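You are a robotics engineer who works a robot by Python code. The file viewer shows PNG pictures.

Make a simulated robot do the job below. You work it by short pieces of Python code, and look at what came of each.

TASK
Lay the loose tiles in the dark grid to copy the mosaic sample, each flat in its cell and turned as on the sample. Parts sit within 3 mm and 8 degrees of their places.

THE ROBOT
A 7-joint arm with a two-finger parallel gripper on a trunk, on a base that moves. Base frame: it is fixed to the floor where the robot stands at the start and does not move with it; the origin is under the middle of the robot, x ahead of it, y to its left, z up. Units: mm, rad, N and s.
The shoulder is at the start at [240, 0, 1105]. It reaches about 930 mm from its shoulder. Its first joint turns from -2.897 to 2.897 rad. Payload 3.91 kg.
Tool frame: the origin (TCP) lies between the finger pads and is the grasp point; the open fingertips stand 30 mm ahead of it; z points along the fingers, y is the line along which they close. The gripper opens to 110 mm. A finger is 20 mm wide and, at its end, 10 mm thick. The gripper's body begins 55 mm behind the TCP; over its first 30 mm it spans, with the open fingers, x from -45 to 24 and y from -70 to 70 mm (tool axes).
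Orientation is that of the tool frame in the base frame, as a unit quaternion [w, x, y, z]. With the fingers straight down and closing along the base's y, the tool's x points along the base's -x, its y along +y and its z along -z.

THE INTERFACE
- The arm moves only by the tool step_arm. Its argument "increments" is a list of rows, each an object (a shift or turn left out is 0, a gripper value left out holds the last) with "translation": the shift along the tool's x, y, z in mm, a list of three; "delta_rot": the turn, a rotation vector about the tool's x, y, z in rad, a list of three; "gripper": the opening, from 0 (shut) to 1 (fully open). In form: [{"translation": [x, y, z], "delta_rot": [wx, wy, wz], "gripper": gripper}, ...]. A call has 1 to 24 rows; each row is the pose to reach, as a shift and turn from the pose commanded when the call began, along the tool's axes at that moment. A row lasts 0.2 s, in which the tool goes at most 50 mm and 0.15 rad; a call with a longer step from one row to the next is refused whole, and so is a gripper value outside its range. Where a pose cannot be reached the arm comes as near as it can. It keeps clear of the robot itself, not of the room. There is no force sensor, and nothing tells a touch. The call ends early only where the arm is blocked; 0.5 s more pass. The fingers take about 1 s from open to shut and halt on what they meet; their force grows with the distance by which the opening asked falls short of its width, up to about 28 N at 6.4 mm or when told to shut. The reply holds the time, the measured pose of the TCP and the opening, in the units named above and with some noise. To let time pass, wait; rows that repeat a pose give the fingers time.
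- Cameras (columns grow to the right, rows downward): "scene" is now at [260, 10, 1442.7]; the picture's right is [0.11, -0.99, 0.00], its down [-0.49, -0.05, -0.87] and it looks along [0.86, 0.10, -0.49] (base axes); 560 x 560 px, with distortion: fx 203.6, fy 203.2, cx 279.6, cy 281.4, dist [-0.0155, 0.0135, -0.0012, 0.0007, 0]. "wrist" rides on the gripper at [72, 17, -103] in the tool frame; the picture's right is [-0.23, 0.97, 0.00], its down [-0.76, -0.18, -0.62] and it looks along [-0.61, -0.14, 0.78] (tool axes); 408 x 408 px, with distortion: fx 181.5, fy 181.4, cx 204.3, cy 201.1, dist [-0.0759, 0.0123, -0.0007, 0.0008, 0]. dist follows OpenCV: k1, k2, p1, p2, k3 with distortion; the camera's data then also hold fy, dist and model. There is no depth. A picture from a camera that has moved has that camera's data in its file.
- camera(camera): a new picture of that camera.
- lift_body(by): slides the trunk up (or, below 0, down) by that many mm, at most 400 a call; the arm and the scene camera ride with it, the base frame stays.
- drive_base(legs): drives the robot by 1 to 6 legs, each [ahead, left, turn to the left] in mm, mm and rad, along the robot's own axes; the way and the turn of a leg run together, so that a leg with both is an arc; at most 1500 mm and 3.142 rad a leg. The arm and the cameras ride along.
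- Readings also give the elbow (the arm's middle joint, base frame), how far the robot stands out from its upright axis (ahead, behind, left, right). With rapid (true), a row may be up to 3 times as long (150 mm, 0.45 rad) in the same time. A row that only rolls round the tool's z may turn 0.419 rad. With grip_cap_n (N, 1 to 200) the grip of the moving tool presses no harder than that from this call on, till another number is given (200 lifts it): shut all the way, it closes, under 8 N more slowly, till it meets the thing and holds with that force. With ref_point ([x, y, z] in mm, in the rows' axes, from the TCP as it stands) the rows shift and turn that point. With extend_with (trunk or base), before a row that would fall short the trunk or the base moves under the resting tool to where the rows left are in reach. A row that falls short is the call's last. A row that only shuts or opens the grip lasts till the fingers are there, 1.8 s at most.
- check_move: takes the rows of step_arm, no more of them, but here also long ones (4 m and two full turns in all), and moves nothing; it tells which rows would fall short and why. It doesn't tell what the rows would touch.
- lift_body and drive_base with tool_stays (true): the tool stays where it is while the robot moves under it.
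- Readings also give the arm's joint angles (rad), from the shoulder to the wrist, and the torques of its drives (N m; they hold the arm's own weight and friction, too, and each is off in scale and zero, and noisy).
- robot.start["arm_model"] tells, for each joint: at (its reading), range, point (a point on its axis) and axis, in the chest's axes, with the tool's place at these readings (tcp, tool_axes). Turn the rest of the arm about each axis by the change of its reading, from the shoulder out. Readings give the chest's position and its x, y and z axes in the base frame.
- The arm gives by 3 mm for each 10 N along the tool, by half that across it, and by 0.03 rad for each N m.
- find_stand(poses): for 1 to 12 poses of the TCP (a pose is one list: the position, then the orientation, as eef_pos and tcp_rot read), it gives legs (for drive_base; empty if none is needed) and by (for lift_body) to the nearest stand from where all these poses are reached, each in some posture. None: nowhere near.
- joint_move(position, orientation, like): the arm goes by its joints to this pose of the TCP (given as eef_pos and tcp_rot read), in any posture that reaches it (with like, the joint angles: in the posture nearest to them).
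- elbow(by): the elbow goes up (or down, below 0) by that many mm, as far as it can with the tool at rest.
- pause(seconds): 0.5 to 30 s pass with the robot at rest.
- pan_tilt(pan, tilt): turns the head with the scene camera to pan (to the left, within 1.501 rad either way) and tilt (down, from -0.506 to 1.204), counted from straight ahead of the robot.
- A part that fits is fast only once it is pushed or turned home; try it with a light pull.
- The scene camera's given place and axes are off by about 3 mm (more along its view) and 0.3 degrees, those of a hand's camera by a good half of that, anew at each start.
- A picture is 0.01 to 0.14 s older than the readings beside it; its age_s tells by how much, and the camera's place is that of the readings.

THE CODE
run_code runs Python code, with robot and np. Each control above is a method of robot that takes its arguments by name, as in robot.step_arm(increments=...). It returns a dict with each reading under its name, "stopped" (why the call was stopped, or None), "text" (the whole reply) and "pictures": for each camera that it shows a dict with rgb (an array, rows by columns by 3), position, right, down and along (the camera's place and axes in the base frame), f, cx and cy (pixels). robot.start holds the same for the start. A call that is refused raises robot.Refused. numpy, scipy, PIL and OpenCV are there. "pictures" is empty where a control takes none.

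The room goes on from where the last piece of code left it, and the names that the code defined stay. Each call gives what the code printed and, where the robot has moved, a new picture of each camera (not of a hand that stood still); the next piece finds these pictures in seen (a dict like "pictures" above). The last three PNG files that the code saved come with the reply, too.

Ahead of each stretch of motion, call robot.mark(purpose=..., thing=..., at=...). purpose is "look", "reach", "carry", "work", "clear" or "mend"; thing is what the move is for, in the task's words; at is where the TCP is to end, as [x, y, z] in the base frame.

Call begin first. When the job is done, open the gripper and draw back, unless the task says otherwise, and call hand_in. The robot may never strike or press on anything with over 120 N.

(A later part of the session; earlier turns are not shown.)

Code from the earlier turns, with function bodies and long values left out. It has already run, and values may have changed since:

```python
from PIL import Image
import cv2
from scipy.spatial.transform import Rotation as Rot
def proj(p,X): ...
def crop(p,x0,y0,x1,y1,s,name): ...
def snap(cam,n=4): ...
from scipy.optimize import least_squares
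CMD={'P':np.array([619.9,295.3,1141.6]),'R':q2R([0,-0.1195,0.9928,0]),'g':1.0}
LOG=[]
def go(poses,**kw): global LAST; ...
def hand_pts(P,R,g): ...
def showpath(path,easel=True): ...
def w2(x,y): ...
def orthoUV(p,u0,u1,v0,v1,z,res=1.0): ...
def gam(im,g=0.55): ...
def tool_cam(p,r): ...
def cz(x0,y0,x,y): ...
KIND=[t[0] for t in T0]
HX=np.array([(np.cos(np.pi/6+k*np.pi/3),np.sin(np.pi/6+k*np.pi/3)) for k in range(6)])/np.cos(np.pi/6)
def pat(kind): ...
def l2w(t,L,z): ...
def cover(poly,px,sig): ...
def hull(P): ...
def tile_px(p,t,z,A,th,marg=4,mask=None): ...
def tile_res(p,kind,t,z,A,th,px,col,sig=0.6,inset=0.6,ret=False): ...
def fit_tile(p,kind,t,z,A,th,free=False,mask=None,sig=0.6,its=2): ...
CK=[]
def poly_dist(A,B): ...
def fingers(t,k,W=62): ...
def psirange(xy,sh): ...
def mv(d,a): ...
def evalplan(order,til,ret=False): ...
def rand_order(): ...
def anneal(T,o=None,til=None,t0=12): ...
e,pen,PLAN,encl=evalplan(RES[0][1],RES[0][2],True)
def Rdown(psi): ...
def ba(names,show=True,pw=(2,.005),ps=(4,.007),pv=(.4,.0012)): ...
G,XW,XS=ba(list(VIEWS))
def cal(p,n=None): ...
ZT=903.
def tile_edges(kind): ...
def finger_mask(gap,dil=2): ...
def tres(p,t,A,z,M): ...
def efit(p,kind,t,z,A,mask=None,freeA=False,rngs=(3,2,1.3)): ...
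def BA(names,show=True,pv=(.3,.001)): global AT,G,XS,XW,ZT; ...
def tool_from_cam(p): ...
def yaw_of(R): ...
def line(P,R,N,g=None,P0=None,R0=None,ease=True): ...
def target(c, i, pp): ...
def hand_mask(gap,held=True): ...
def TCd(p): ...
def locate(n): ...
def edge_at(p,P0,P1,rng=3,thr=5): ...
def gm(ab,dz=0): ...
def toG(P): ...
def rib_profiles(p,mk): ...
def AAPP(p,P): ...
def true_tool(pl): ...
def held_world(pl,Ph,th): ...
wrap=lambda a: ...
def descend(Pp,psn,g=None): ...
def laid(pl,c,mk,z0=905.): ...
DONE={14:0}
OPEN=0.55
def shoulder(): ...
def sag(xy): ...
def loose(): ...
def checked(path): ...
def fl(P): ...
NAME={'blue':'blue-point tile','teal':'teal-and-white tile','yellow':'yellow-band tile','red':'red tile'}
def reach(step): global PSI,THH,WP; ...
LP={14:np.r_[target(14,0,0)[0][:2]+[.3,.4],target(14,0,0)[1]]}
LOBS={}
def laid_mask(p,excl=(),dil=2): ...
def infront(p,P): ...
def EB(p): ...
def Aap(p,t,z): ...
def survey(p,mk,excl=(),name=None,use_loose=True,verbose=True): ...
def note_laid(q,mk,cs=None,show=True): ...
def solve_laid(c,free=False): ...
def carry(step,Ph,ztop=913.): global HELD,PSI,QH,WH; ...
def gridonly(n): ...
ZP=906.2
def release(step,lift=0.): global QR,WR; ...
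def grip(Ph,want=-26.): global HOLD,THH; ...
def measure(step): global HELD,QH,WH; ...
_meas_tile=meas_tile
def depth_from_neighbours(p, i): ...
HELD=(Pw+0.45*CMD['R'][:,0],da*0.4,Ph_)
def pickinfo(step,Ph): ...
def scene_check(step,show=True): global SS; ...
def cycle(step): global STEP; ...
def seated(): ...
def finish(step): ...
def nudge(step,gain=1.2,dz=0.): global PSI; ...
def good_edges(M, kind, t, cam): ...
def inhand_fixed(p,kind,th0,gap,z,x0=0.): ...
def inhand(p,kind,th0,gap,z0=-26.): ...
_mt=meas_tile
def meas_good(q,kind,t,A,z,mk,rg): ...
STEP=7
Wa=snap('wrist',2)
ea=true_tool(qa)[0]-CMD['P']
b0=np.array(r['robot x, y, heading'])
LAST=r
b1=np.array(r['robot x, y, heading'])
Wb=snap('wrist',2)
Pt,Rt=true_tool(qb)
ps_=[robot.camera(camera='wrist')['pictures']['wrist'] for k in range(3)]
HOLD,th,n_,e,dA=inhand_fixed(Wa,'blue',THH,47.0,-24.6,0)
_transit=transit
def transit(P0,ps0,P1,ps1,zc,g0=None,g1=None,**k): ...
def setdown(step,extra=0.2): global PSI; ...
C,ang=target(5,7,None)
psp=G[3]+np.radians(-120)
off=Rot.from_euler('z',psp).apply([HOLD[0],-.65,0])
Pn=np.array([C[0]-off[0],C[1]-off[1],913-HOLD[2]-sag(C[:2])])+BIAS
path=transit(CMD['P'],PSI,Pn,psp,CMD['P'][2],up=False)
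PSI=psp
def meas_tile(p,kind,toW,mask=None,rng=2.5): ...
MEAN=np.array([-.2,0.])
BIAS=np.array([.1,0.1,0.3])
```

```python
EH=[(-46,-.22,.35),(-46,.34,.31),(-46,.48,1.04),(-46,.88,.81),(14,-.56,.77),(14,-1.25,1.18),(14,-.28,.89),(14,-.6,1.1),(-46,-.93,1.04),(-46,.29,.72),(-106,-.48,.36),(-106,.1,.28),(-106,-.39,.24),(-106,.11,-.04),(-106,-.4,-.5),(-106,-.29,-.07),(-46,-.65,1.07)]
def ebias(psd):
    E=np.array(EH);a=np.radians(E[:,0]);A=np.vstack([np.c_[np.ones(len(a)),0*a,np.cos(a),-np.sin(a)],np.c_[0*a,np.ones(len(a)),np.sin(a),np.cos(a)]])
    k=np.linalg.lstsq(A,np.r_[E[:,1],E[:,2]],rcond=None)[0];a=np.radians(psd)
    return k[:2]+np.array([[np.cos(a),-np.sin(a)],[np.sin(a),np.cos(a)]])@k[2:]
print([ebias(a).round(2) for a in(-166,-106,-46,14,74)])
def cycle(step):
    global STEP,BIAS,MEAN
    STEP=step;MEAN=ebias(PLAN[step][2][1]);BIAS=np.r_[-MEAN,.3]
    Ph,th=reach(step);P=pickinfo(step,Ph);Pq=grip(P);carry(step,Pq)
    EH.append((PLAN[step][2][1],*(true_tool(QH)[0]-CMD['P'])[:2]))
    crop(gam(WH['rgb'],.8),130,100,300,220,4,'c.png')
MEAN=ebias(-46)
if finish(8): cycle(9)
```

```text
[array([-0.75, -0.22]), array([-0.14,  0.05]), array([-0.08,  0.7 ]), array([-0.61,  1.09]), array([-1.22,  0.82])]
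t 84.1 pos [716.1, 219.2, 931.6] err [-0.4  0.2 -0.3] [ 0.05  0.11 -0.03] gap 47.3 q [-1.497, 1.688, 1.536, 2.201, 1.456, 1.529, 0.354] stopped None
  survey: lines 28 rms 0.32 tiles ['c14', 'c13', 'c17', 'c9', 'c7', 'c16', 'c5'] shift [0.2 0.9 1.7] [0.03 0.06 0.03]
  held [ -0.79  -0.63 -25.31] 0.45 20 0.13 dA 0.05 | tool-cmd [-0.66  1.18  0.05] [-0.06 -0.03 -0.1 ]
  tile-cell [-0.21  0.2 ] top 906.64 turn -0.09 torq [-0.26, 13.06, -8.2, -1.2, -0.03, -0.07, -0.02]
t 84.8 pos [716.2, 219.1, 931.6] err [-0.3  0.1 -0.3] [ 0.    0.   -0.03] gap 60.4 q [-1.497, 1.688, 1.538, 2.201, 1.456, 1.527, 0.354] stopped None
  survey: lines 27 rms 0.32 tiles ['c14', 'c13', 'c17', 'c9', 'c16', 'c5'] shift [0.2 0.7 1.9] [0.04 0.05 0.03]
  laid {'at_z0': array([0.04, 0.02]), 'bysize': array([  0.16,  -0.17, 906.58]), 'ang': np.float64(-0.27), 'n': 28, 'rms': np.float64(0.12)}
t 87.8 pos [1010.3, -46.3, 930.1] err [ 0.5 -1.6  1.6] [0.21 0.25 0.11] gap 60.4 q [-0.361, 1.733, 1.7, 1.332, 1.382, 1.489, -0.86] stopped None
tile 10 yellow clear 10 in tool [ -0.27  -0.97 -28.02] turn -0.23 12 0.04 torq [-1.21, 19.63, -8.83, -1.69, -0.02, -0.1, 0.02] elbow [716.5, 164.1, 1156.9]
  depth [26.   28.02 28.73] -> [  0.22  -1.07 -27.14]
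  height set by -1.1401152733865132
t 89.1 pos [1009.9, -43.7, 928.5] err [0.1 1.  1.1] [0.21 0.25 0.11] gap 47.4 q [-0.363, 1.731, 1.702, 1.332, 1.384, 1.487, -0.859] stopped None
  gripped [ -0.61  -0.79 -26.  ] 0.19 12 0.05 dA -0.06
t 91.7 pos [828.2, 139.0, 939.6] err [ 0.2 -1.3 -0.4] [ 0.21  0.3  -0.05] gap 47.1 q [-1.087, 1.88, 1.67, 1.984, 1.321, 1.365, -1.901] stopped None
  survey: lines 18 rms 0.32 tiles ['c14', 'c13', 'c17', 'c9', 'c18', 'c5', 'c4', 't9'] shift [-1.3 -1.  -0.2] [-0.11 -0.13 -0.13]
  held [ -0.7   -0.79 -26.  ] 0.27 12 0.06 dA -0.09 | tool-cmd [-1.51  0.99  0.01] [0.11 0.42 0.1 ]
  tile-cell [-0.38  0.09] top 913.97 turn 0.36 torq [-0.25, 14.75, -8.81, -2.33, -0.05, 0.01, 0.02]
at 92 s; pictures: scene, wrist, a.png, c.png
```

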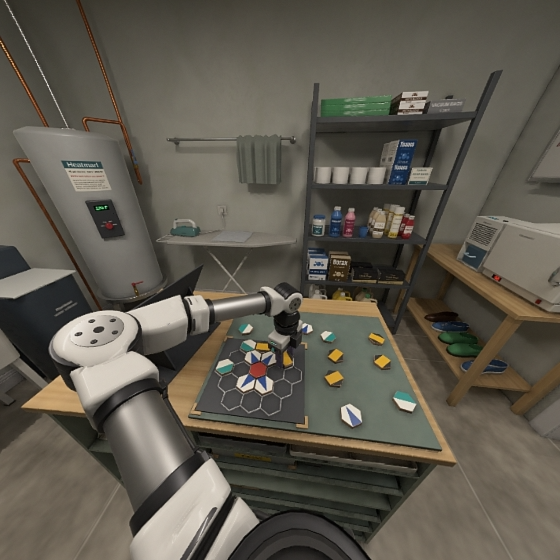

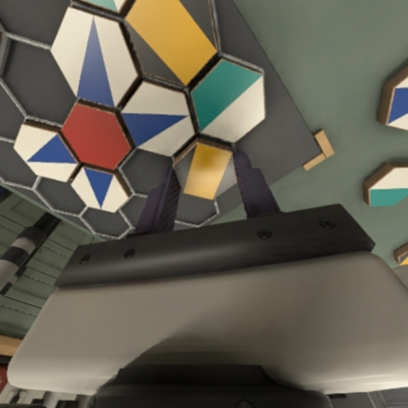

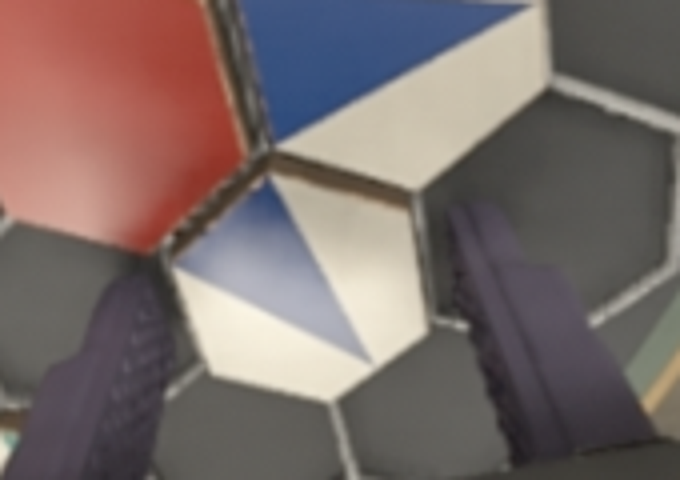

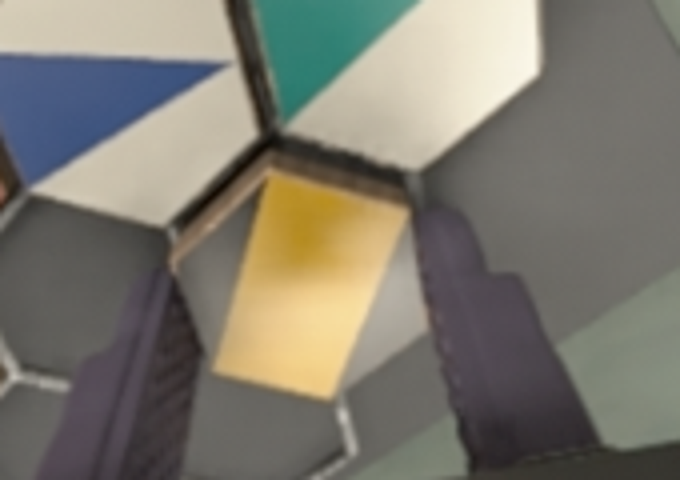

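```python
def pickinfo(step,Ph):
    i=PLAN[step][0]
    geo=CMD['P'][2]+sag(CMD['P'][:2])-ZT;nb=[d for j,d in depth_from_neighbours(WP,i) if j!=i and abs(d-geo)<4]
    vals=[geo,LAST['eef_pos'][2]-ZT-.5,-Ph[2]]+nb;wt=[1,1,1/(.45 if KIND[i]=='blue' else .55)**2]+[1/.8**2]*len(nb)
    z=-np.average(vals,weights=wt);cam=TCd(WP)['position'];P=cam+(Ph-cam)*(z-cam[2])/(Ph[2]-cam[2])
    print('  depth',np.round(vals,2),'->',P.round(2));assert np.abs(P[:2]).max()<4.5 and -29.5<z<-23.5
    return P
HOLD=inhand_fixed(WH,'yellow',THH,47.1,-26.7,-1)[0];measure(9)
if finish(9): cycle(10)
```

```text
survey: lines 18 rms 0.32 tiles ['c14', 'c13', 'c17', 'c9', 'c18', 'c5', 'c4', 't9'] shift [-1.2 -1.  -0.2] [-0.1  -0.13 -0.14]
  held [ -1.15  -0.68 -26.7 ] 0.26 12 0.06 dA -0.04 | tool-cmd [-1.51  0.98 -0.01] [0.12 0.42 0.09]
  tile-cell [-0.61 -0.31] top 913.26 turn 0.35 torq [-0.25, 14.75, -8.81, -2.33, -0.05, 0.01, 0.02]
t 92.6 pos [828.1, 139.3, 933.0] err [-0.3 -1.4 -0.1] [0.09 0.07 0.23] gap 47.1 q [-1.084, 1.873, 1.684, 1.983, 1.335, 1.356, -1.902] stopped None
  survey: lines 14 rms 0.35 tiles ['c14', 'c13', 'c17', 'c9', 'c18', 'c5', 'c4', 't9'] shift [-1.   1.8 -0.5] [-0.04 -0.12 -0.07]
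  held [ -1.15  -0.69 -26.7 ] 0.25 12 0.06 dA -0.04 | tool-cmd [-1.04  0.99  0.03] [0.2  0.36 0.3 ]
  tile-cell [0.32 0.1 ] top 906.43 turn 0.2 torq [-0.98, 14.7, -9.01, -2.18, -0.2, 0.0, 0.02]
t 93.4 pos [828.1, 139.3, 933.0] err [-0.3 -1.4 -0.1] [0.09 0.07 0.23] gap 60.4 q [-1.084, 1.873, 1.684, 1.983, 1.335, 1.356, -1.902] stopped None
  survey: lines 14 rms 0.37 tiles ['c14', 'c13', 'c17', 'c9', 'c18', 'c5', 'c4', 't9'] shift [-1.2  1.4  0.3] [-0.05 -0.13 -0.06]
  laid {'at_z0': array([-0.05,  0.17]), 'bysize': array([ -0.38,  -0.42, 905.05]), 'ang': np.float64(0.28), 'n': 12, 'rms': np.float64(0.03)}
t 96.1 pos [932.2, -151.2, 929.2] err [-0.3 -0.7  1. ] [ 0.15 -0.05  0.04] gap 60.4 q [-0.29, 1.82, 1.745, 1.609, 1.325, 1.395, -1.984] stopped None
tile 13 yellow clear 43 in tool [ -0.55   0.79 -27.13] turn 0.29 16 0.1 torq [-1.16, 17.38, -8.87, -2.26, -0.01, -0.04, -0.05] elbow [721.8, 135.3, 1186.9]
  depth [26.   27.67 27.13] -> [ -0.48   0.77 -27.02]
  height set by -1.0166928924368932
t 97.4 pos [933.4, -150.3, 927.5] err [0.9 0.2 0.3] [ 0.15 -0.05  0.04] gap 47.5 q [-0.29, 1.82, 1.745, 1.611, 1.325, 1.393, -1.984] stopped None
  gripped [ -0.95  -0.72 -26.  ] 0.03 8 0.03 dA 0.01
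t 100.6 pos [680.0, 184.1, 940.5] err [1.1 0.2 0.9] [-0.09 -0.24  0.31] gap 47.1 q [-1.566, 1.756, 1.52, 2.363, 1.407, 1.471, -0.798] stopped None
  survey: lines 27 rms 0.27 tiles ['c9', 'c7', 'c5', 'c4'] shift [ 0.  -0.   0.9] [0.14 0.07 0.07]
  held [ -0.96  -0.72 -26.  ] -0.01 8 0.03 dA 0.04 | tool-cmd [-0.96  0.39 -0.47] [-0.13 -0.26  0.33]
  tile-cell [-0.19 -0.88] top 913.13 turn 0.32 torq [-0.33, 11.99, -7.39, -1.8, -0.02, -0.08, -0.01]
at 101 s; pictures: scene, wrist, a.png, c.png
```

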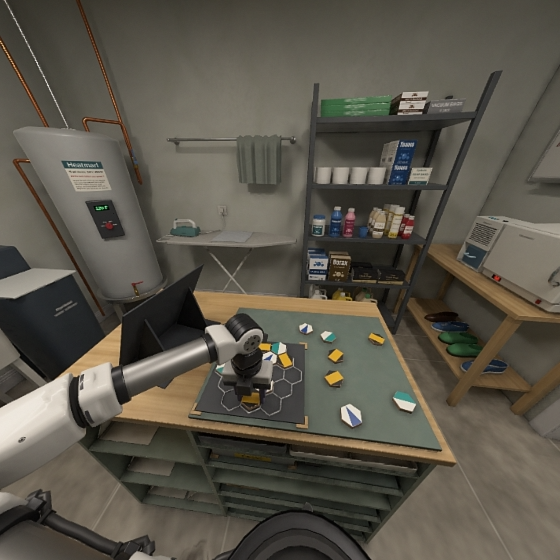

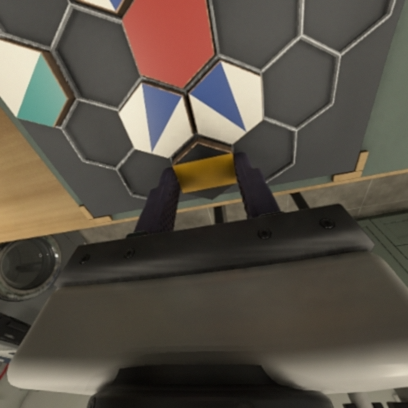

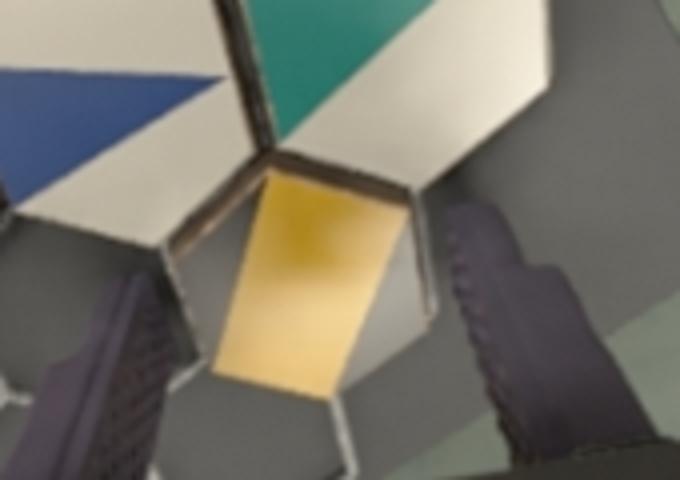

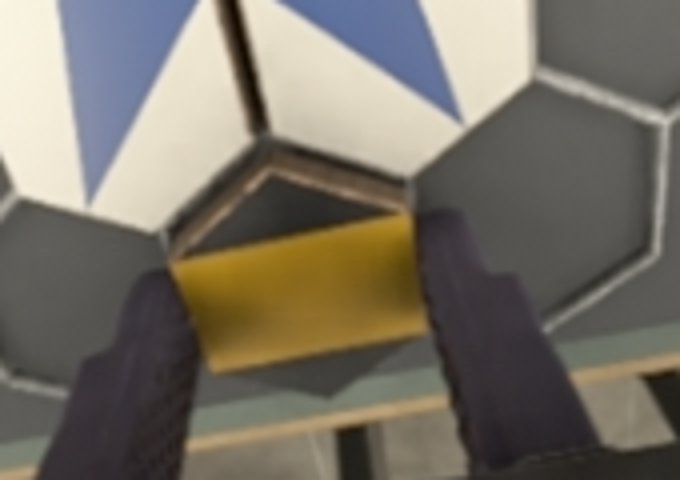

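```python
def sag(xy): return -0.4
def grip(Ph,want=-26.,tol=1.25):
    global HOLD,THH
    i=PLAN[STEP][0];rows=[];dz=want-Ph[2];z=Ph[2]
    if abs(dz)>tol: rows.append((CMD['P']+[0,0,-dz],CMD['R'],OPEN));print('  height set by',-dz);z=want
    P=rows[0][0] if rows else CMD['P']
    robot.mark(purpose='reach',thing=NAME[KIND[i]],at=fl(P))
    r=go(rows+[(P,CMD['R'],0.0)])
    assert 45.5<r['finger_gap']<49,r['finger_gap']
    THH=np.pi/2+round((THH-np.pi/2)/(np.pi/3))*np.pi/3
    p=snap('wrist',2);Pq,th,n_,e,dA=inhand_fixed(p,KIND[i],THH,r['finger_gap'],z,Ph[0])
    print('  gripped',Pq.round(2),np.degrees(wrap(th-THH)).round(2),n_,e.round(2),'dA',dA.round(2));HOLD=Pq
    return Pq
if finish(10): cycle(11)
```

```text
t 101.7 pos [679.0, 184.9, 934.6] err [0.1 0.2 1.7] [ 0.03 -0.23  0.18] gap 47.1 q [-1.567, 1.737, 1.534, 2.363, 1.429, 1.475, -0.789] stopped None
  survey: lines 24 rms 0.24 tiles ['c9', 'c7', 'c5', 'c4'] shift [-0.2  1.5  0.5] [0.07 0.04 0.12]
  held [ -0.95  -0.72 -26.  ] 0.0 8 0.04 dA 0.04 | tool-cmd [-1.44  0.96 -0.54] [-0.04 -0.19  0.13]
  tile-cell [-0.7   0.59] top 906.33 turn -0.19 torq [-0.65, 12.01, -7.83, -1.76, -0.07, -0.07, 0.02]
t 102.5 pos [679.1, 184.9, 934.7] err [0.2 0.2 1.8] [ 0.03 -0.23  0.18] gap 60.2 q [-1.567, 1.737, 1.534, 2.363, 1.429, 1.475, -0.789] stopped None
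  survey: lines 23 rms 0.22 tiles ['c9', 'c7', 'c5', 'c4'] shift [-0.3  1.2  0.9] [0.07 0.05 0.14]
  laid {'at_z0': array([-0.08,  0.92]), 'bysize': array([  0.11,   0.92, 906.52]), 'ang': np.float64(-0.26), 'n': 16, 'rms': np.float64(0.18)}
t 105.5 pos [906.1, -8.3, 927.3] err [-0.7 -0.3 -0.1] [-0.1   0.05 -0.01] gap 60.2 q [-0.658, 1.693, 1.6, 1.787, 1.456, 1.518, 0.086] stopped None
tile 12 yellow clear 16 in tool [ -1.3   -1.21 -26.61] turn 0.03 11 0.03 torq [-1.05, 15.91, -9.29, -1.01, -0.06, -0.06, -0.06] elbow [651.5, 246.8, 1149.8]
  depth [26.   25.77 26.61] -> [ -1.14  -1.24 -26.34]
t 106.7 pos [906.0, -8.1, 927.3] err [-0.8 -0.1 -0.1] [ 0.    0.   -0.01] gap 47.6 q [-0.658, 1.693, 1.6, 1.789, 1.457, 1.518, 0.086] stopped None
  gripped [ -1.    -0.61 -26.34] 0.26 11 0.07 dA -0.05
t 109.4 pos [791.5, 290.4, 940.2] err [-0.  -0.6  0.2] [-0.09 -0.21  0.04] gap 47.6 q [-1.342, 1.674, 1.545, 1.84, 1.466, 1.566, 0.552] stopped None
  survey: lines 9 rms 0.40 tiles ['c14', 'c13', 'c17', 'c9', 'c16', 'c5', 'c4', 'c1', 't6'] shift [0.  1.1 0.6] [-0.09 -0.01  0.04]
  held [ -1.2   -0.69 -26.34] 0.06 12 0.06 dA -0.02 | tool-cmd [-0.29  0.42 -0.37] [ 0.06 -0.05 -0.13]
  tile-cell [-0.32 -0.12] top 913.33 turn -0.07 torq [-0.16, 16.35, -9.76, -1.47, -0.22, 0.09, 0.04]
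at 109 s; pictures: scene, wrist, a.png, c.png
```

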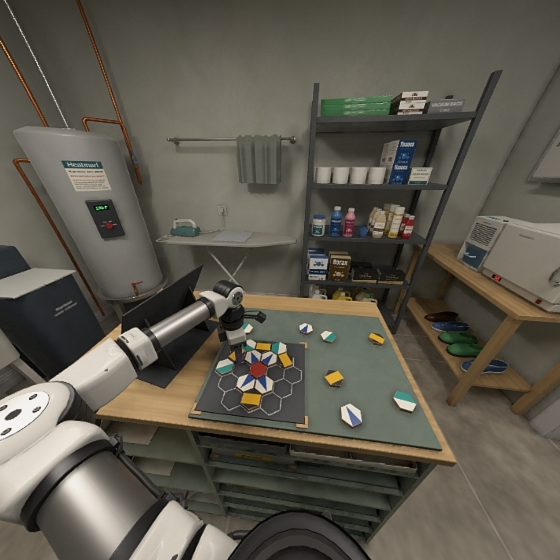

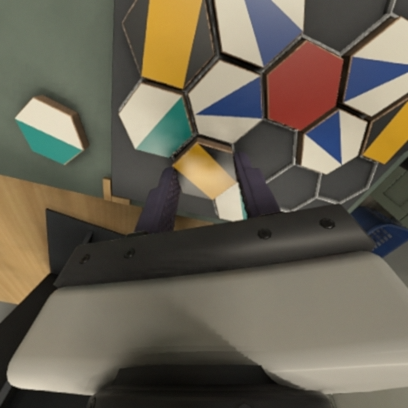

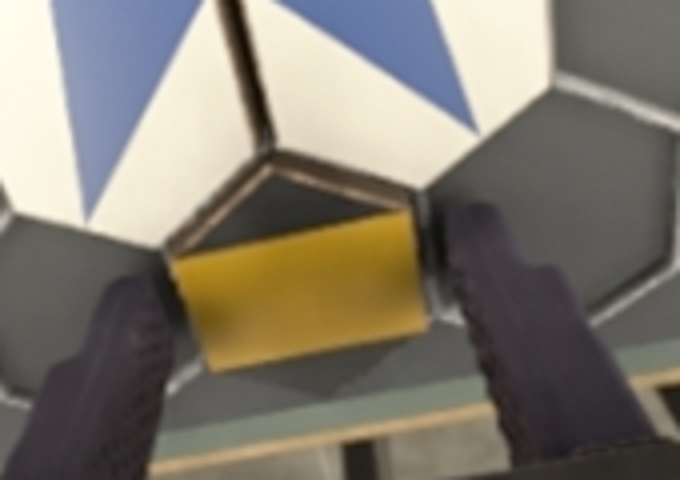

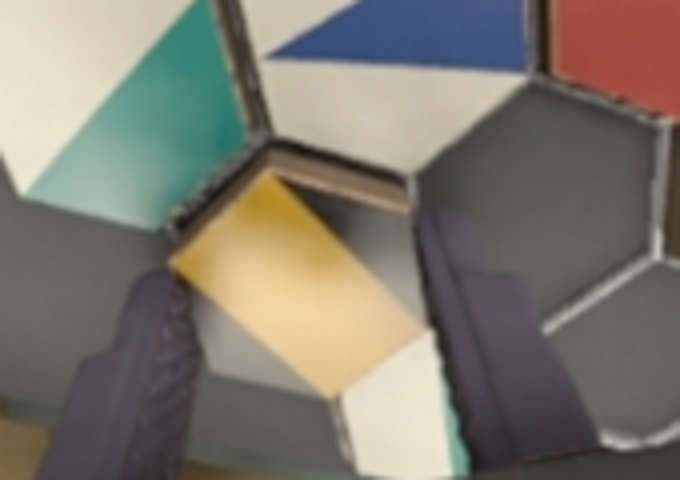

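```python
if finish(11): cycle(12)
for c in LP: print(solve_laid(c,True))
```

```text
t 110.4 pos [791.7, 291.7, 933.6] err [0.  0.6 0.5] [-0.04 -0.11 -0.03] gap 47.6 q [-1.342, 1.667, 1.557, 1.84, 1.475, 1.559, 0.552] stopped None
  survey: lines 9 rms 0.37 tiles ['c14', 'c13', 'c17', 'c9', 'c16', 'c5', 'c4', 'c1', 't6'] shift [ 0.7  1.  -0.2] [-0.11  0.02  0.07]
  held [ -1.1   -0.63 -26.34] 0.06 12 0.05 dA -0.03 | tool-cmd [-0.36  0.8   0.18] [-0.02 -0.03 -0.19]
  tile-cell [-0.15  0.34] top 906.95 turn -0.06 torq [-0.44, 15.17, -9.02, -1.0, -0.19, -0.14, 0.03]
t 111.2 pos [791.8, 291.6, 933.1] err [ 0.1  0.5 -0. ] [-0.04 -0.11 -0.03] gap 60.4 q [-1.342, 1.667, 1.557, 1.84, 1.477, 1.557, 0.552] stopped None
  survey: lines 8 rms 0.34 tiles ['c14', 'c13', 'c17', 'c9', 'c7', 'c16', 'c5', 'c4', 'c1', 't6'] shift [-0.5 -0.   0.5] [-0.08 -0.06  0.05]
  laid {'at_z0': array([-0.1 ,  0.16]), 'bysize': array([ -0.26,   0.43, 905.67]), 'ang': np.float64(-0.3), 'n': 12, 'rms': np.float64(0.05)}
t 113.0 pos [914.0, 328.5, 928.3] err [-1.4 -0.6  0.9] [-0.12 -0.2   0.26] gap 60.4 q [-1.0, 1.642, 1.59, 1.309, 1.496, 1.569, 0.979] stopped None
tile 6 teal clear 99 in tool [  0.72   0.52 -26.4 ] turn -0.4 28 0.12 torq [-0.59, 19.58, -8.88, -0.66, -0.07, -0.05, -0.06] elbow [550.0, 318.1, 1131.0]
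  depth [26.   26.77 26.4 ] -> [  0.72   0.52 -26.39]
t 114.2 pos [915.6, 328.5, 928.3] err [ 0.2 -0.6  0.9] [-0.11 -0.2   0.16] gap 47.5 q [-1.0, 1.644, 1.59, 1.309, 1.496, 1.569, 0.977] stopped None
  gripped [  0.88  -0.61 -26.39] 0.35 20 0.11 dA -0.03
t 116.4 pos [791.0, 105.6, 940.2] err [0.3 0.5 0.1] [ 0.16 -0.02  0.13] gap 47.2 q [-1.124, 1.655, 1.504, 2.143, 1.468, 1.581, 1.07] stopped None
  survey: lines 26 rms 0.24 tiles ['c5', 'c1', 't8', 't9', 't14'] shift [ 0.6 -0.3 -1.1] [ 0.27 -0.08 -0.07]
  held [  0.9   -0.69 -26.39] 0.42 20 0.2 dA -0.04 | tool-cmd [ 0.19  0.29 -0.23] [-0.03  0.06  0.11]
  tile-cell [0.28 0.25] top 913.47 turn 0.54 torq [-0.43, 14.21, -9.01, -1.18, -0.14, -0.03, -0.02]
cell 14 views 28 off [0.28 0.02] turn 0.0 top 906.16+-0.03 tilt [0.2 0.3]+-0.1
cell 13 views 24 off [ 0.2  -0.16] turn 0.1 top 906.32+-0.02 tilt [0.5 0. ]+-0.1
cell 17 views 19 off [0.45 0.65] turn 0.3 top 906.47+-0.04 tilt [-0.1  0.6]+-0.2
cell 9 views 21 off [-0.47  0.14] turn -0.9 top 906.93+-0.05 tilt [-1.5  1.8]+-0.2
cell 18 views 11 off [0.22 0.34] turn 0.2 top 906.45+-0.05 tilt [0.5 0.6]+-0.1
cell 7 views 7 off [ 0.29 -0.13] turn 0.1 top 906.27+-0.07 tilt [0.4 1. ]+-0.2
cell 16 views 7 off [ 0.15 -0.02] turn -0.0 top 906.02+-0.08 tilt [0.4 0.5]+-0.2
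cell 5 views 15 off [-0.13  0.11] turn -0.0 top 906.42+-0.04 tilt [-0.5 -0.8]+-0.1
cell 4 views 11 off [-0.11 -0.19] turn -0.3 top 906.27+-0.05 tilt [-0.8  0.1]+-0.1
cell 15 views 1 off [-0.43 -0.45] turn 0.3 top 905.18+-0.97 tilt [0.2 0.5]+-3.0
cell 1 views 1 off [0.07 0.88] turn -0.6 top 906.43+-0.58 tilt [-0.1  0.7]+-1.5
cell 12 views 1 off [-0.3   0.49] turn -0.3 top 905.55+-1.84 tilt [-0.   0.2]+-3.1
at 116 s; pictures: scene, wrist, a.png, c.png
```

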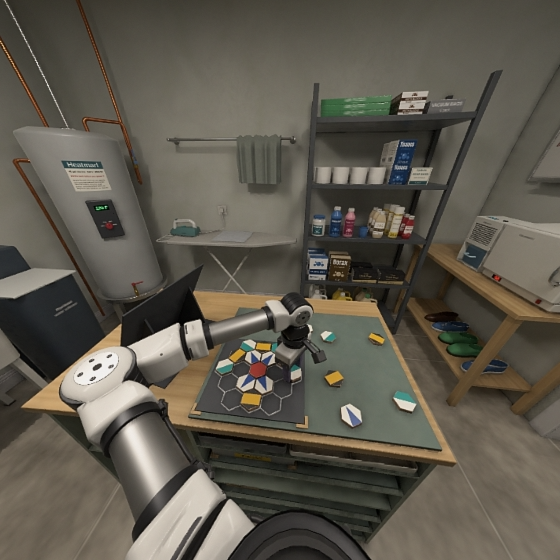

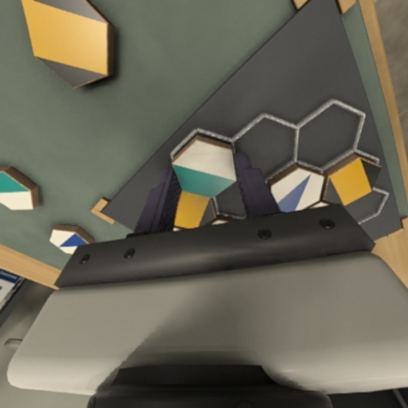

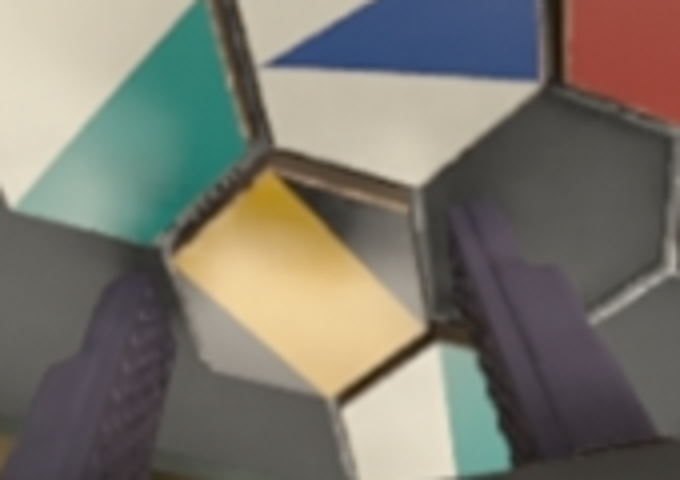

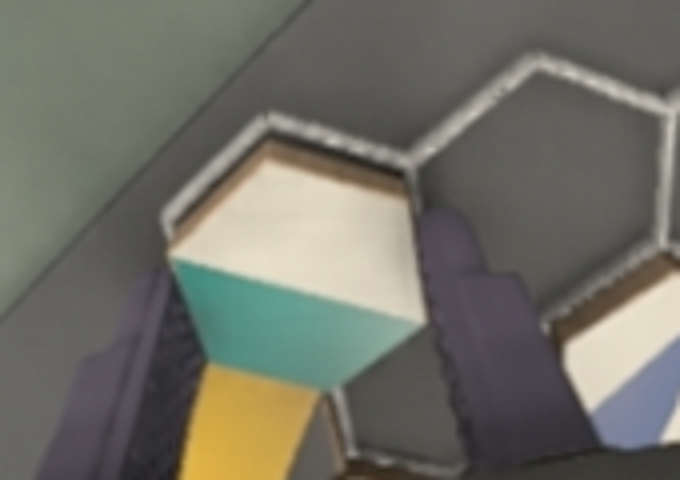

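```python
ok=finish(12)
def refit(c,kind=None,filt=True,freeA=True,views=None):
    ob=[]
    for q,M in LOBS[c]:
        if q['rgb'].shape[0]!=408: continue
        M2=good_edges(M,CK[c],LP[c],q['position']) if filt else M
        if len(M2)>5: ob.append((q,M2))
    if views is not None: ob=[ob[k] for k in views]
    C,ang=target(c,0,0)
    def f(y):
        R=[]
        for q,M in ob:
            L=M[:,:2]*(Aap(q,y,ZP)+y[6]);P=l2w(y,L,ZP);d=P[:,:2]-y[:2];P[:,2]+=y[3]+d@y[4:6]
            R.append(((proj(q,P)-M[:,2:4])*M[:,4:6]).sum(1)/.25)
        return np.concatenate(R+[[y[6]/(.3 if freeA else .001)]])
    o=least_squares(f,np.r_[LP[c],0,0,0,0],x_scale=[1,1,.04,1,.04,.04,1],loss='soft_l1',f_scale=1.5);y=o.x
    sd=np.sqrt(np.diag(np.linalg.inv(o.jac.T@o.jac)))
    print('cell',c,CK[c],len(ob),'off',(y[:2]-C[:2]).round(2),'turn',np.degrees(wrap(y[2]-ang)).round(1),'top %.2f+-%.2f'%(ZP+y[3],sd[3]),'tilt',np.degrees(y[4:6]).round(1),np.degrees(sd[4:6]).round(1),'dA',y[6].round(2),'rms',(o.fun.std()*.25).round(2))
    return ob
for c in (14,13,17,18,7,16,5,4): refit(c)
ob=refit(9)
tiles=[]
for q,M in ob[::max(1,len(ob)//6)][:6]:
    uv=proj(q,l2w(LP[9],HX*33,ZP));x0,y0=np.maximum(uv.min(0),0).astype(int);x1,y1=uv.max(0).astype(int);sz=max(x1-x0,y1-y0)
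    im=gam(q['rgb'],.75)[y0:y0+sz,x0:x0+sz];tiles.append(cv2.resize(im,(480,480),interpolation=cv2.INTER_CUBIC));print((q['position']-np.r_[LP[9][:2],ZP]).round())
Image.fromarray(np.vstack([np.hstack(tiles[:3]),np.hstack(tiles[3:6])])).save('b.png')
```

```text
t 117.4 pos [789.7, 105.2, 933.0] err [-0.6  0.3 -0. ] [-0.02 -0.16  0.25] gap 47.2 q [-1.124, 1.648, 1.518, 2.149, 1.482, 1.573, 1.075] stopped None
  survey: lines 22 rms 0.26 tiles ['c5', 'c1', 't8', 't9', 't14'] shift [-0.4 -0.7 -1.5] [ 0.14 -0.18  0.11]
  held [  0.87  -0.57 -26.39] 0.48 20 0.14 dA 0.04 | tool-cmd [ 0.12 -0.24  0.72] [ 0.   -0.09  0.11]
  tile-cell [ 0.   -0.44] top 907.35 turn 0.05 torq [-1.1, 13.17, -8.32, -0.98, -0.42, -0.03, 0.04]
t 118.1 pos [789.6, 105.1, 933.0] err [-0.7  0.2 -0. ] [-0.02 -0.16  0.25] gap 60.3 q [-1.124, 1.646, 1.518, 2.149, 1.482, 1.573, 1.075] stopped None
  survey: lines 26 rms 0.29 tiles ['c5', 'c15', 'c1', 't8', 't9', 't14'] shift [-0.2 -0.9 -0.9] [ 0.15 -0.18  0.04]
  laid {'at_z0': array([0.39, 0.09]), 'bysize': array([ -0.03,  -0.63, 907.66]), 'ang': np.float64(-0.03), 'n': 28, 'rms': np.float64(0.24)}
cell 14 blue 25 off [0.32 0.02] turn 0.0 top 906.24+-0.03 tilt [-0.2  0.5] [0.1 0.1] dA -0.03 rms 0.32
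cell 13 blue 22 off [ 0.23 -0.14] turn 0.2 top 906.35+-0.03 tilt [ 0.3 -0.1] [0.1 0.1] dA -0.01 rms 0.3
cell 17 yellow 18 off [0.45 0.58] turn 0.4 top 906.53+-0.05 tilt [-0.1  1. ] [0.2 0.2] dA -0.03 rms 0.22
cell 18 teal 11 off [0.27 0.32] turn 0.1 top 906.37+-0.05 tilt [0.  0.7] [0.2 0.2] dA 0.09 rms 0.22
cell 7 teal 7 off [ 0.32 -0.16] turn 0.0 top 906.35+-0.08 tilt [0.4 0.7] [0.2 0.2] dA 0.01 rms 0.14
cell 16 teal 7 off [ 0.16 -0.09] turn 0.0 top 906.13+-0.09 tilt [0.4 0.8] [0.2 0.2] dA -0.1 rms 0.14
cell 5 blue 17 off [-0.15  0.1 ] turn -0.0 top 906.38+-0.04 tilt [-0.4 -0.8] [0.1 0.1] dA 0.03 rms 0.28
cell 4 blue 11 off [ 0.01 -0.21] turn -0.3 top 906.39+-0.05 tilt [-1.1  0.2] [0.1 0.1] dA -0.11 rms 0.16
cell 9 red 19 off [-0.35 -0.05] turn -1.0 top 906.87+-0.09 tilt [-2.1  2.8] [0.2 0.2] dA 0.04 rms 0.9
[ 74.   2. 128.]
[-60.  35. 130.]
[-11. -49. 136.]
[ 99.   1. 137.]
[100.   1. 129.]
[-12. -19. 129.]
at 118 s; pictures: scene, wrist, a.png, b.png
```

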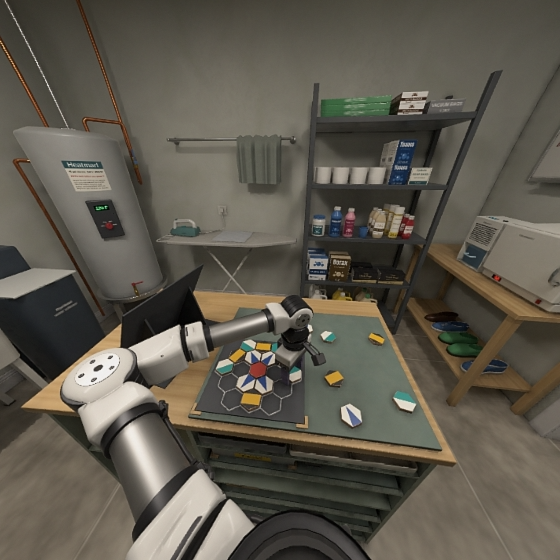

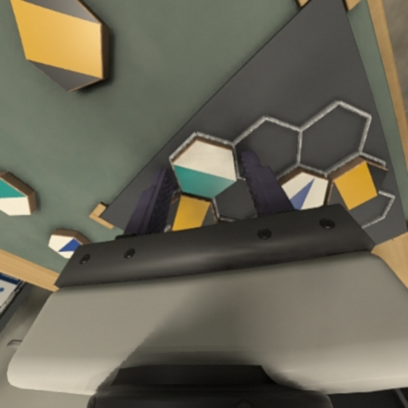

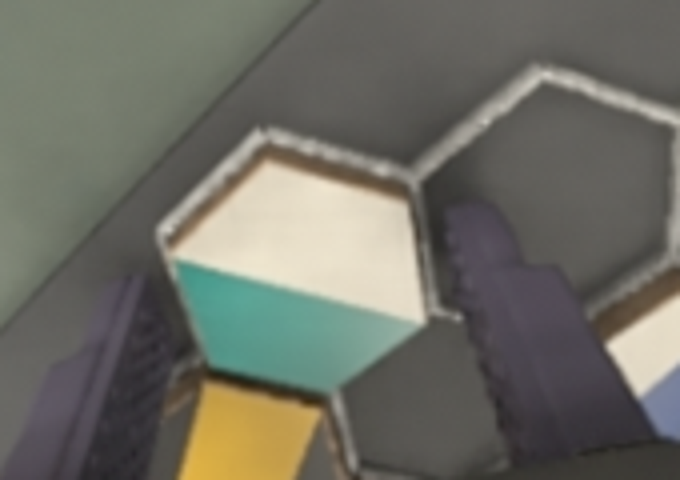

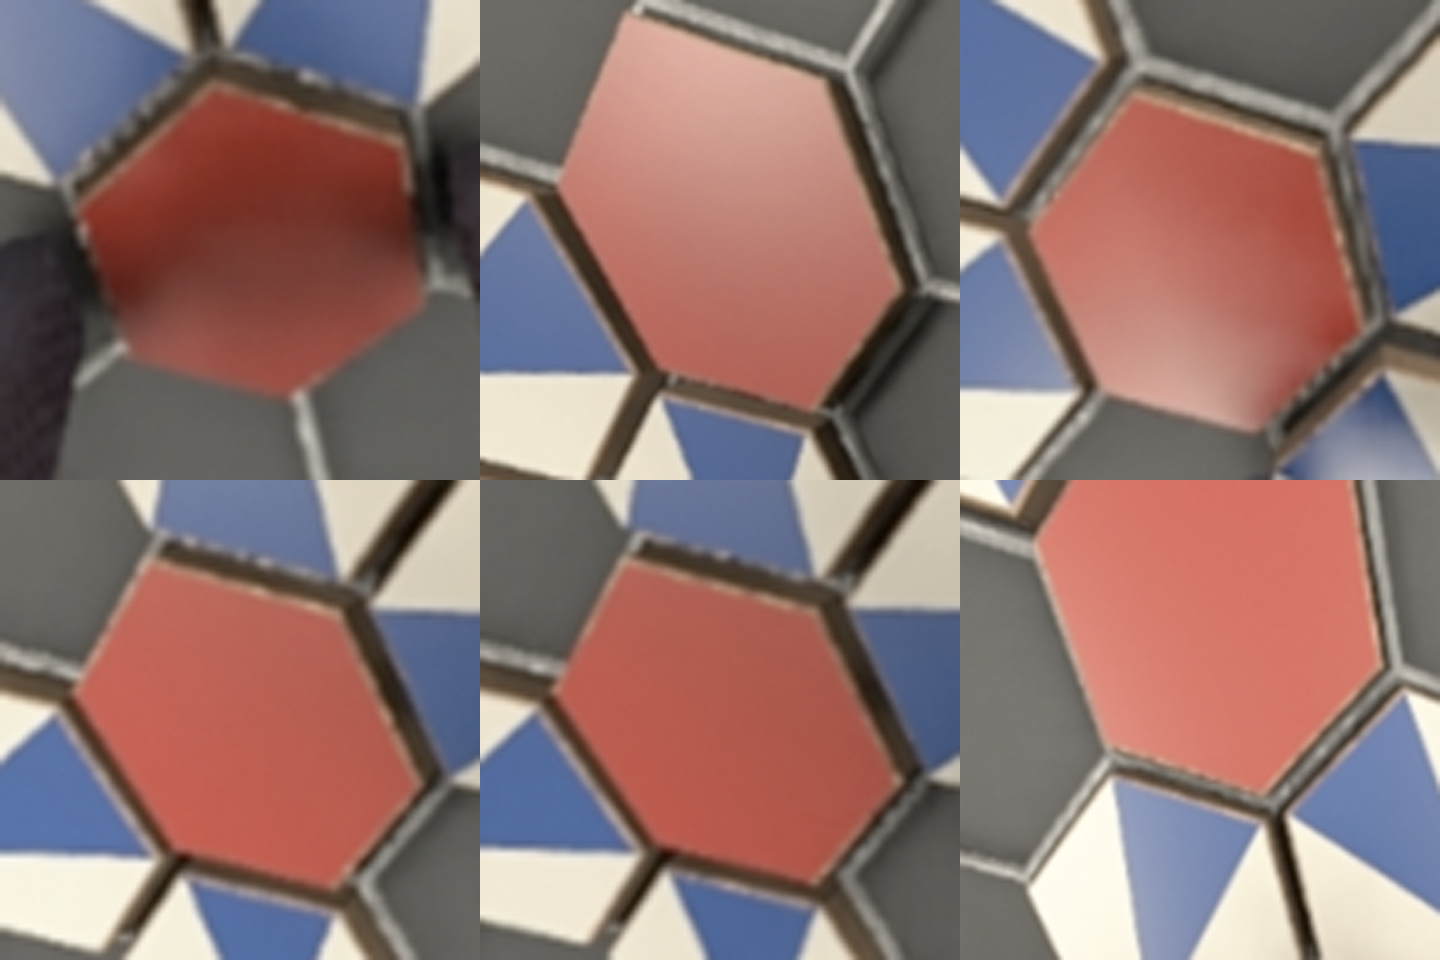

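```python
def meas_tile(p,kind,toW,mask=None,rng=2.5):
    if kind=='red':
        q=dict(p);q['rgb']=np.dstack([p['rgb'][...,0]]*3);return _meas_tile(q,kind,toW,mask,rng)
    M=_meas_tile(p,kind,toW,mask,rng)
    if len(M) and p['rgb'].shape[0]==408:
        a,b=toW(np.array([[0,0],[1.,0]]));M=good_edges(M,kind,[a[0],a[1],np.arctan2(b[1]-a[1],b[0]-a[0])],p['position'])
    return M
new=[]
LP[9]=np.r_[target(9,0,0)[0][:2],target(9,0,0)[1]]
for q,M in LOBS[9]:
    if q['rgb'].shape[0]!=408: continue
    mk=hand_mask(47.4)|finger_mask(60.4,1)
    x,M2=efit(q,'red',LP[9],ZP,Aap(q,LP[9],ZP),mk,False,(2,1.3))
    if x is not None and len(M2)>=10:
        new.append((q,M2));print((q['position']-np.r_[LP[9][:2],ZP]).round(),(x[:2]-LP[9][:2]).round(2),np.degrees(x[2]-LP[9][2]).round(1),len(M2),tres(q,x,x[3],ZP,M2).std().round(2))
LOBS[9]=new;print(solve_laid(9));refit(9,filt=False);refit(9,filt=True);
```

```text
[-61.  35. 135.] [-0.21  0.91] -0.5 24 0.14
[-61.  35. 135.] [-0.2   0.91] -0.5 24 0.14
[-60.  36. 130.] [-0.24  0.85] -0.5 24 0.14
[-60.  35. 129.] [-0.22  0.88] -0.3 24 0.13
[ 38.   5. 136.] [0.11 0.95] -0.0 11 0.25
[ 40.   4. 129.] [0.2  0.83] 0.1 11 0.23
[ 39.   5. 129.] [0.16 0.91] -0.4 11 0.28
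[-11. -49. 136.] [-0.19  0.32] -0.5 20 0.24
[-11. -50. 129.] [-0.23  0.35] -0.3 20 0.23
[-11. -50. 129.] [-0.23  0.35] -0.1 20 0.24
[ 99.   1. 137.] [0.2  0.92] -0.2 24 0.11
[ 99.   1. 137.] [0.2  0.92] -0.2 24 0.11
[100.   1. 130.] [0.22 0.9 ] -0.3 24 0.08
[ 99.   1. 129.] [0.23 0.87] -0.1 24 0.09
[-13. -20. 136.] [-0.17  0.52] -0.8 13 0.3
[-13. -19. 129.] [-0.16  0.44] -0.7 12 0.27
[-13. -19. 129.] [-0.23  0.5 ] -0.7 13 0.37
[ 64.  21. 137.] [0.14 0.7 ] -0.2 24 0.34
[ 65.  22. 130.] [0.18 0.76] -0.3 24 0.33
[ 64.  22. 130.] [0.16 0.78] -0.7 24 0.3
cell 9 views 20 off [-0.06  0.78] turn -0.4
cell 9 red 20 off [-0.06  0.75] turn -0.4 top 905.84+-0.03 tilt [-0.4  0.3] [0.1 0.1] dA 0.22 rms 0.26
cell 9 red 20 off [-0.05  0.75] turn -0.4 top 906.06+-0.05 tilt [-0.4  0.4] [0.1 0.2] dA 0.12 rms 0.25
at 118 s; pictures: none, as the robot has not moved
```

```python
cycle(13)
```

```text
t 120.1 pos [983.4, 26.9, 926.2] err [-0.  -1.1 -1.2] [-0.01  0.32  0.03] gap 60.3 q [-0.557, 1.656, 1.597, 1.463, 1.48, 1.553, 0.846] stopped None
tile 9 teal clear 52 in tool [  0.55  -0.37 -25.8 ] turn -0.15 20 0.08 torq [-1.11, 18.64, -9.35, -0.79, -0.06, -0.09, -0.03] elbow [675.4, 221.7, 1131.5]
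  depth [26.   24.67 25.8 ] -> [  0.65  -0.39 -25.63]
t 121.3 pos [983.2, 26.8, 926.4] err [-0.2 -1.2 -1. ] [-0.    0.16  0.03] gap 47.3 q [-0.559, 1.656, 1.597, 1.463, 1.48, 1.553, 0.846] stopped None
  gripped [ -0.2   -0.7  -25.63] -0.01 12 0.03 dA -0.0
t 124.3 pos [665.5, 234.6, 938.8] err [-0.4  0.3 -0.5] [ 0.02 -0.26 -0.01] gap 47.2 q [-1.663, 1.662, 1.491, 2.293, 1.45, 1.567, 0.415] stopped None
  survey: lines 13 rms 0.25 tiles ['c13', 'c9', 'c7', 'c5', 'c4', 'c1', 'c12'] shift [0.3 1.6 0.1] [-0.01 -0.06  0.11]
  held [ -0.21  -0.67 -25.63] 0.07 12 0.06 dA 0.01 | tool-cmd [-0.2   1.34 -0.88] [-0.   -0.27 -0.14]
  tile-cell [0.01 0.65] top 912.82 turn -0.07 torq [-0.87, 12.5, -7.98, -1.09, -0.11, -0.02, 0.0]
at 124 s; pictures: scene, wrist, c.png
```

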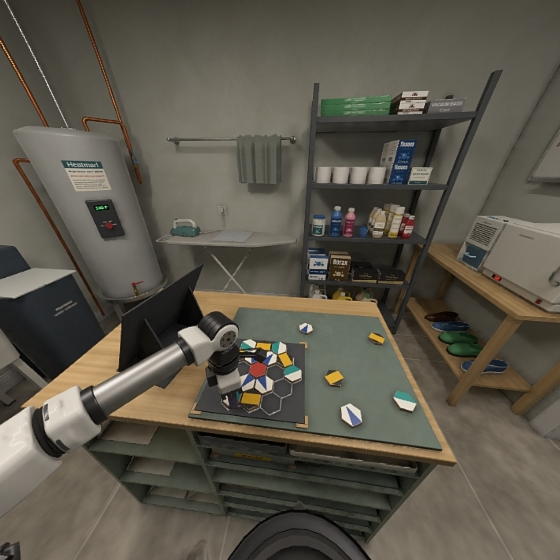

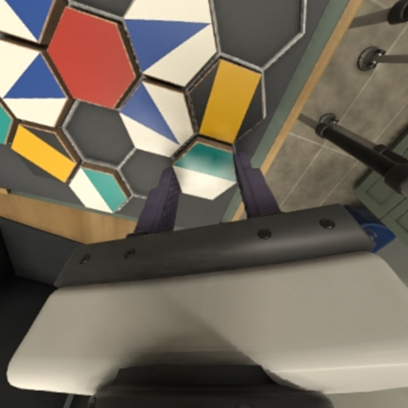

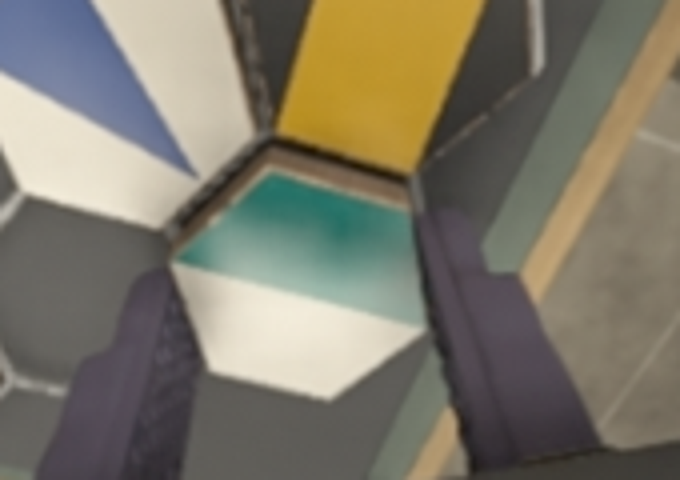

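```python
if finish(13): cycle(14)
```

```text
t 125.4 pos [665.3, 234.4, 932.8] err [-0.4  0.6 -0.1] [ 0.02 -0.26 -0.08] gap 47.2 q [-1.663, 1.656, 1.506, 2.297, 1.466, 1.56, 0.412] stopped None
  survey: lines 13 rms 0.30 tiles ['c13', 'c9', 'c7', 'c5', 'c4', 'c1', 'c12'] shift [0.8 0.9 0.7] [ 0.01 -0.16  0.03]
  held [ -0.21  -0.67 -25.63] 0.06 12 0.05 dA 0.01 | tool-cmd [-0.35  1.3  -0.52] [-0.03 -0.22 -0.15]
  tile-cell [-0.32  0.07] top 906.76 turn -0.01 torq [-0.42, 12.71, -7.96, -0.71, -0.2, -0.02, -0.02]
t 126.1 pos [666.4, 233.4, 932.9] err [ 0.7 -0.4 -0. ] [ 0.02 -0.26 -0.08] gap 60.4 q [-1.66, 1.656, 1.506, 2.299, 1.466, 1.56, 0.408] stopped None
  survey: lines 13 rms 0.21 tiles ['c13', 'c9', 'c7', 'c5', 'c4', 'c1', 'c12'] shift [0.7 0.9 1.5] [ 0.06 -0.06  0.06]
  laid {'at_z0': array([-0.1 ,  0.13]), 'bysize': array([ -0.16,   0.22, 906.03]), 'ang': np.float64(-0.11), 'n': 20, 'rms': np.float64(0.15)}
t 129.5 pos [816.6, -197.5, 927.5] err [ 0.5 -0.7  0.1] [ 0.09 -0.24  0.02] gap 60.4 q [-0.325, 1.735, 1.609, 1.977, 1.438, 1.473, 0.129] stopped None
tile 16 teal clear 99 in tool [ -1.38  -1.08 -26.29] turn 0.1 24 0.11 torq [-1.03, 14.43, -9.08, -1.23, -0.07, -0.06, -0.03] elbow [720.8, 149.5, 1162.3]
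  depth [26.   25.97 26.29] -> [ -1.32  -1.09 -26.18]
t 130.6 pos [816.6, -197.4, 927.5] err [ 0.5 -0.6  0.1] [ 0.09 -0.24  0.02] gap 47.8 q [-0.325, 1.733, 1.609, 1.977, 1.438, 1.475, 0.129] stopped None
  gripped [ -1.1   -0.62 -26.18] 0.29 15 0.1 dA -0.02
t 133.6 pos [691.1, 132.2, 940.5] err [ 0.9 -0.1  0.6] [ 0.05 -0.25  0.04] gap 47.2 q [-1.428, 1.614, 1.445, 2.412, 1.45, 1.62, 1.105] stopped None
  survey: lines 9 rms 0.10 tiles ['c5', 'c15', 'c11', 't8'] shift [-0.7  0.4  0.1] [0.05 0.05 0.  ]
  held [ -0.9   -0.56 -26.18] 0.17 16 0.07 dA -0.16 | tool-cmd [-0.35 -0.49  0.42] [-0.06 -0.16  0.13]
  tile-cell [-0.14 -0.8 ] top 914.12 turn 0.3 torq [-1.32, 11.88, -7.23, -1.07, -0.09, -0.09, 0.05]
at 134 s; pictures: scene, wrist, a.png, c.png
```

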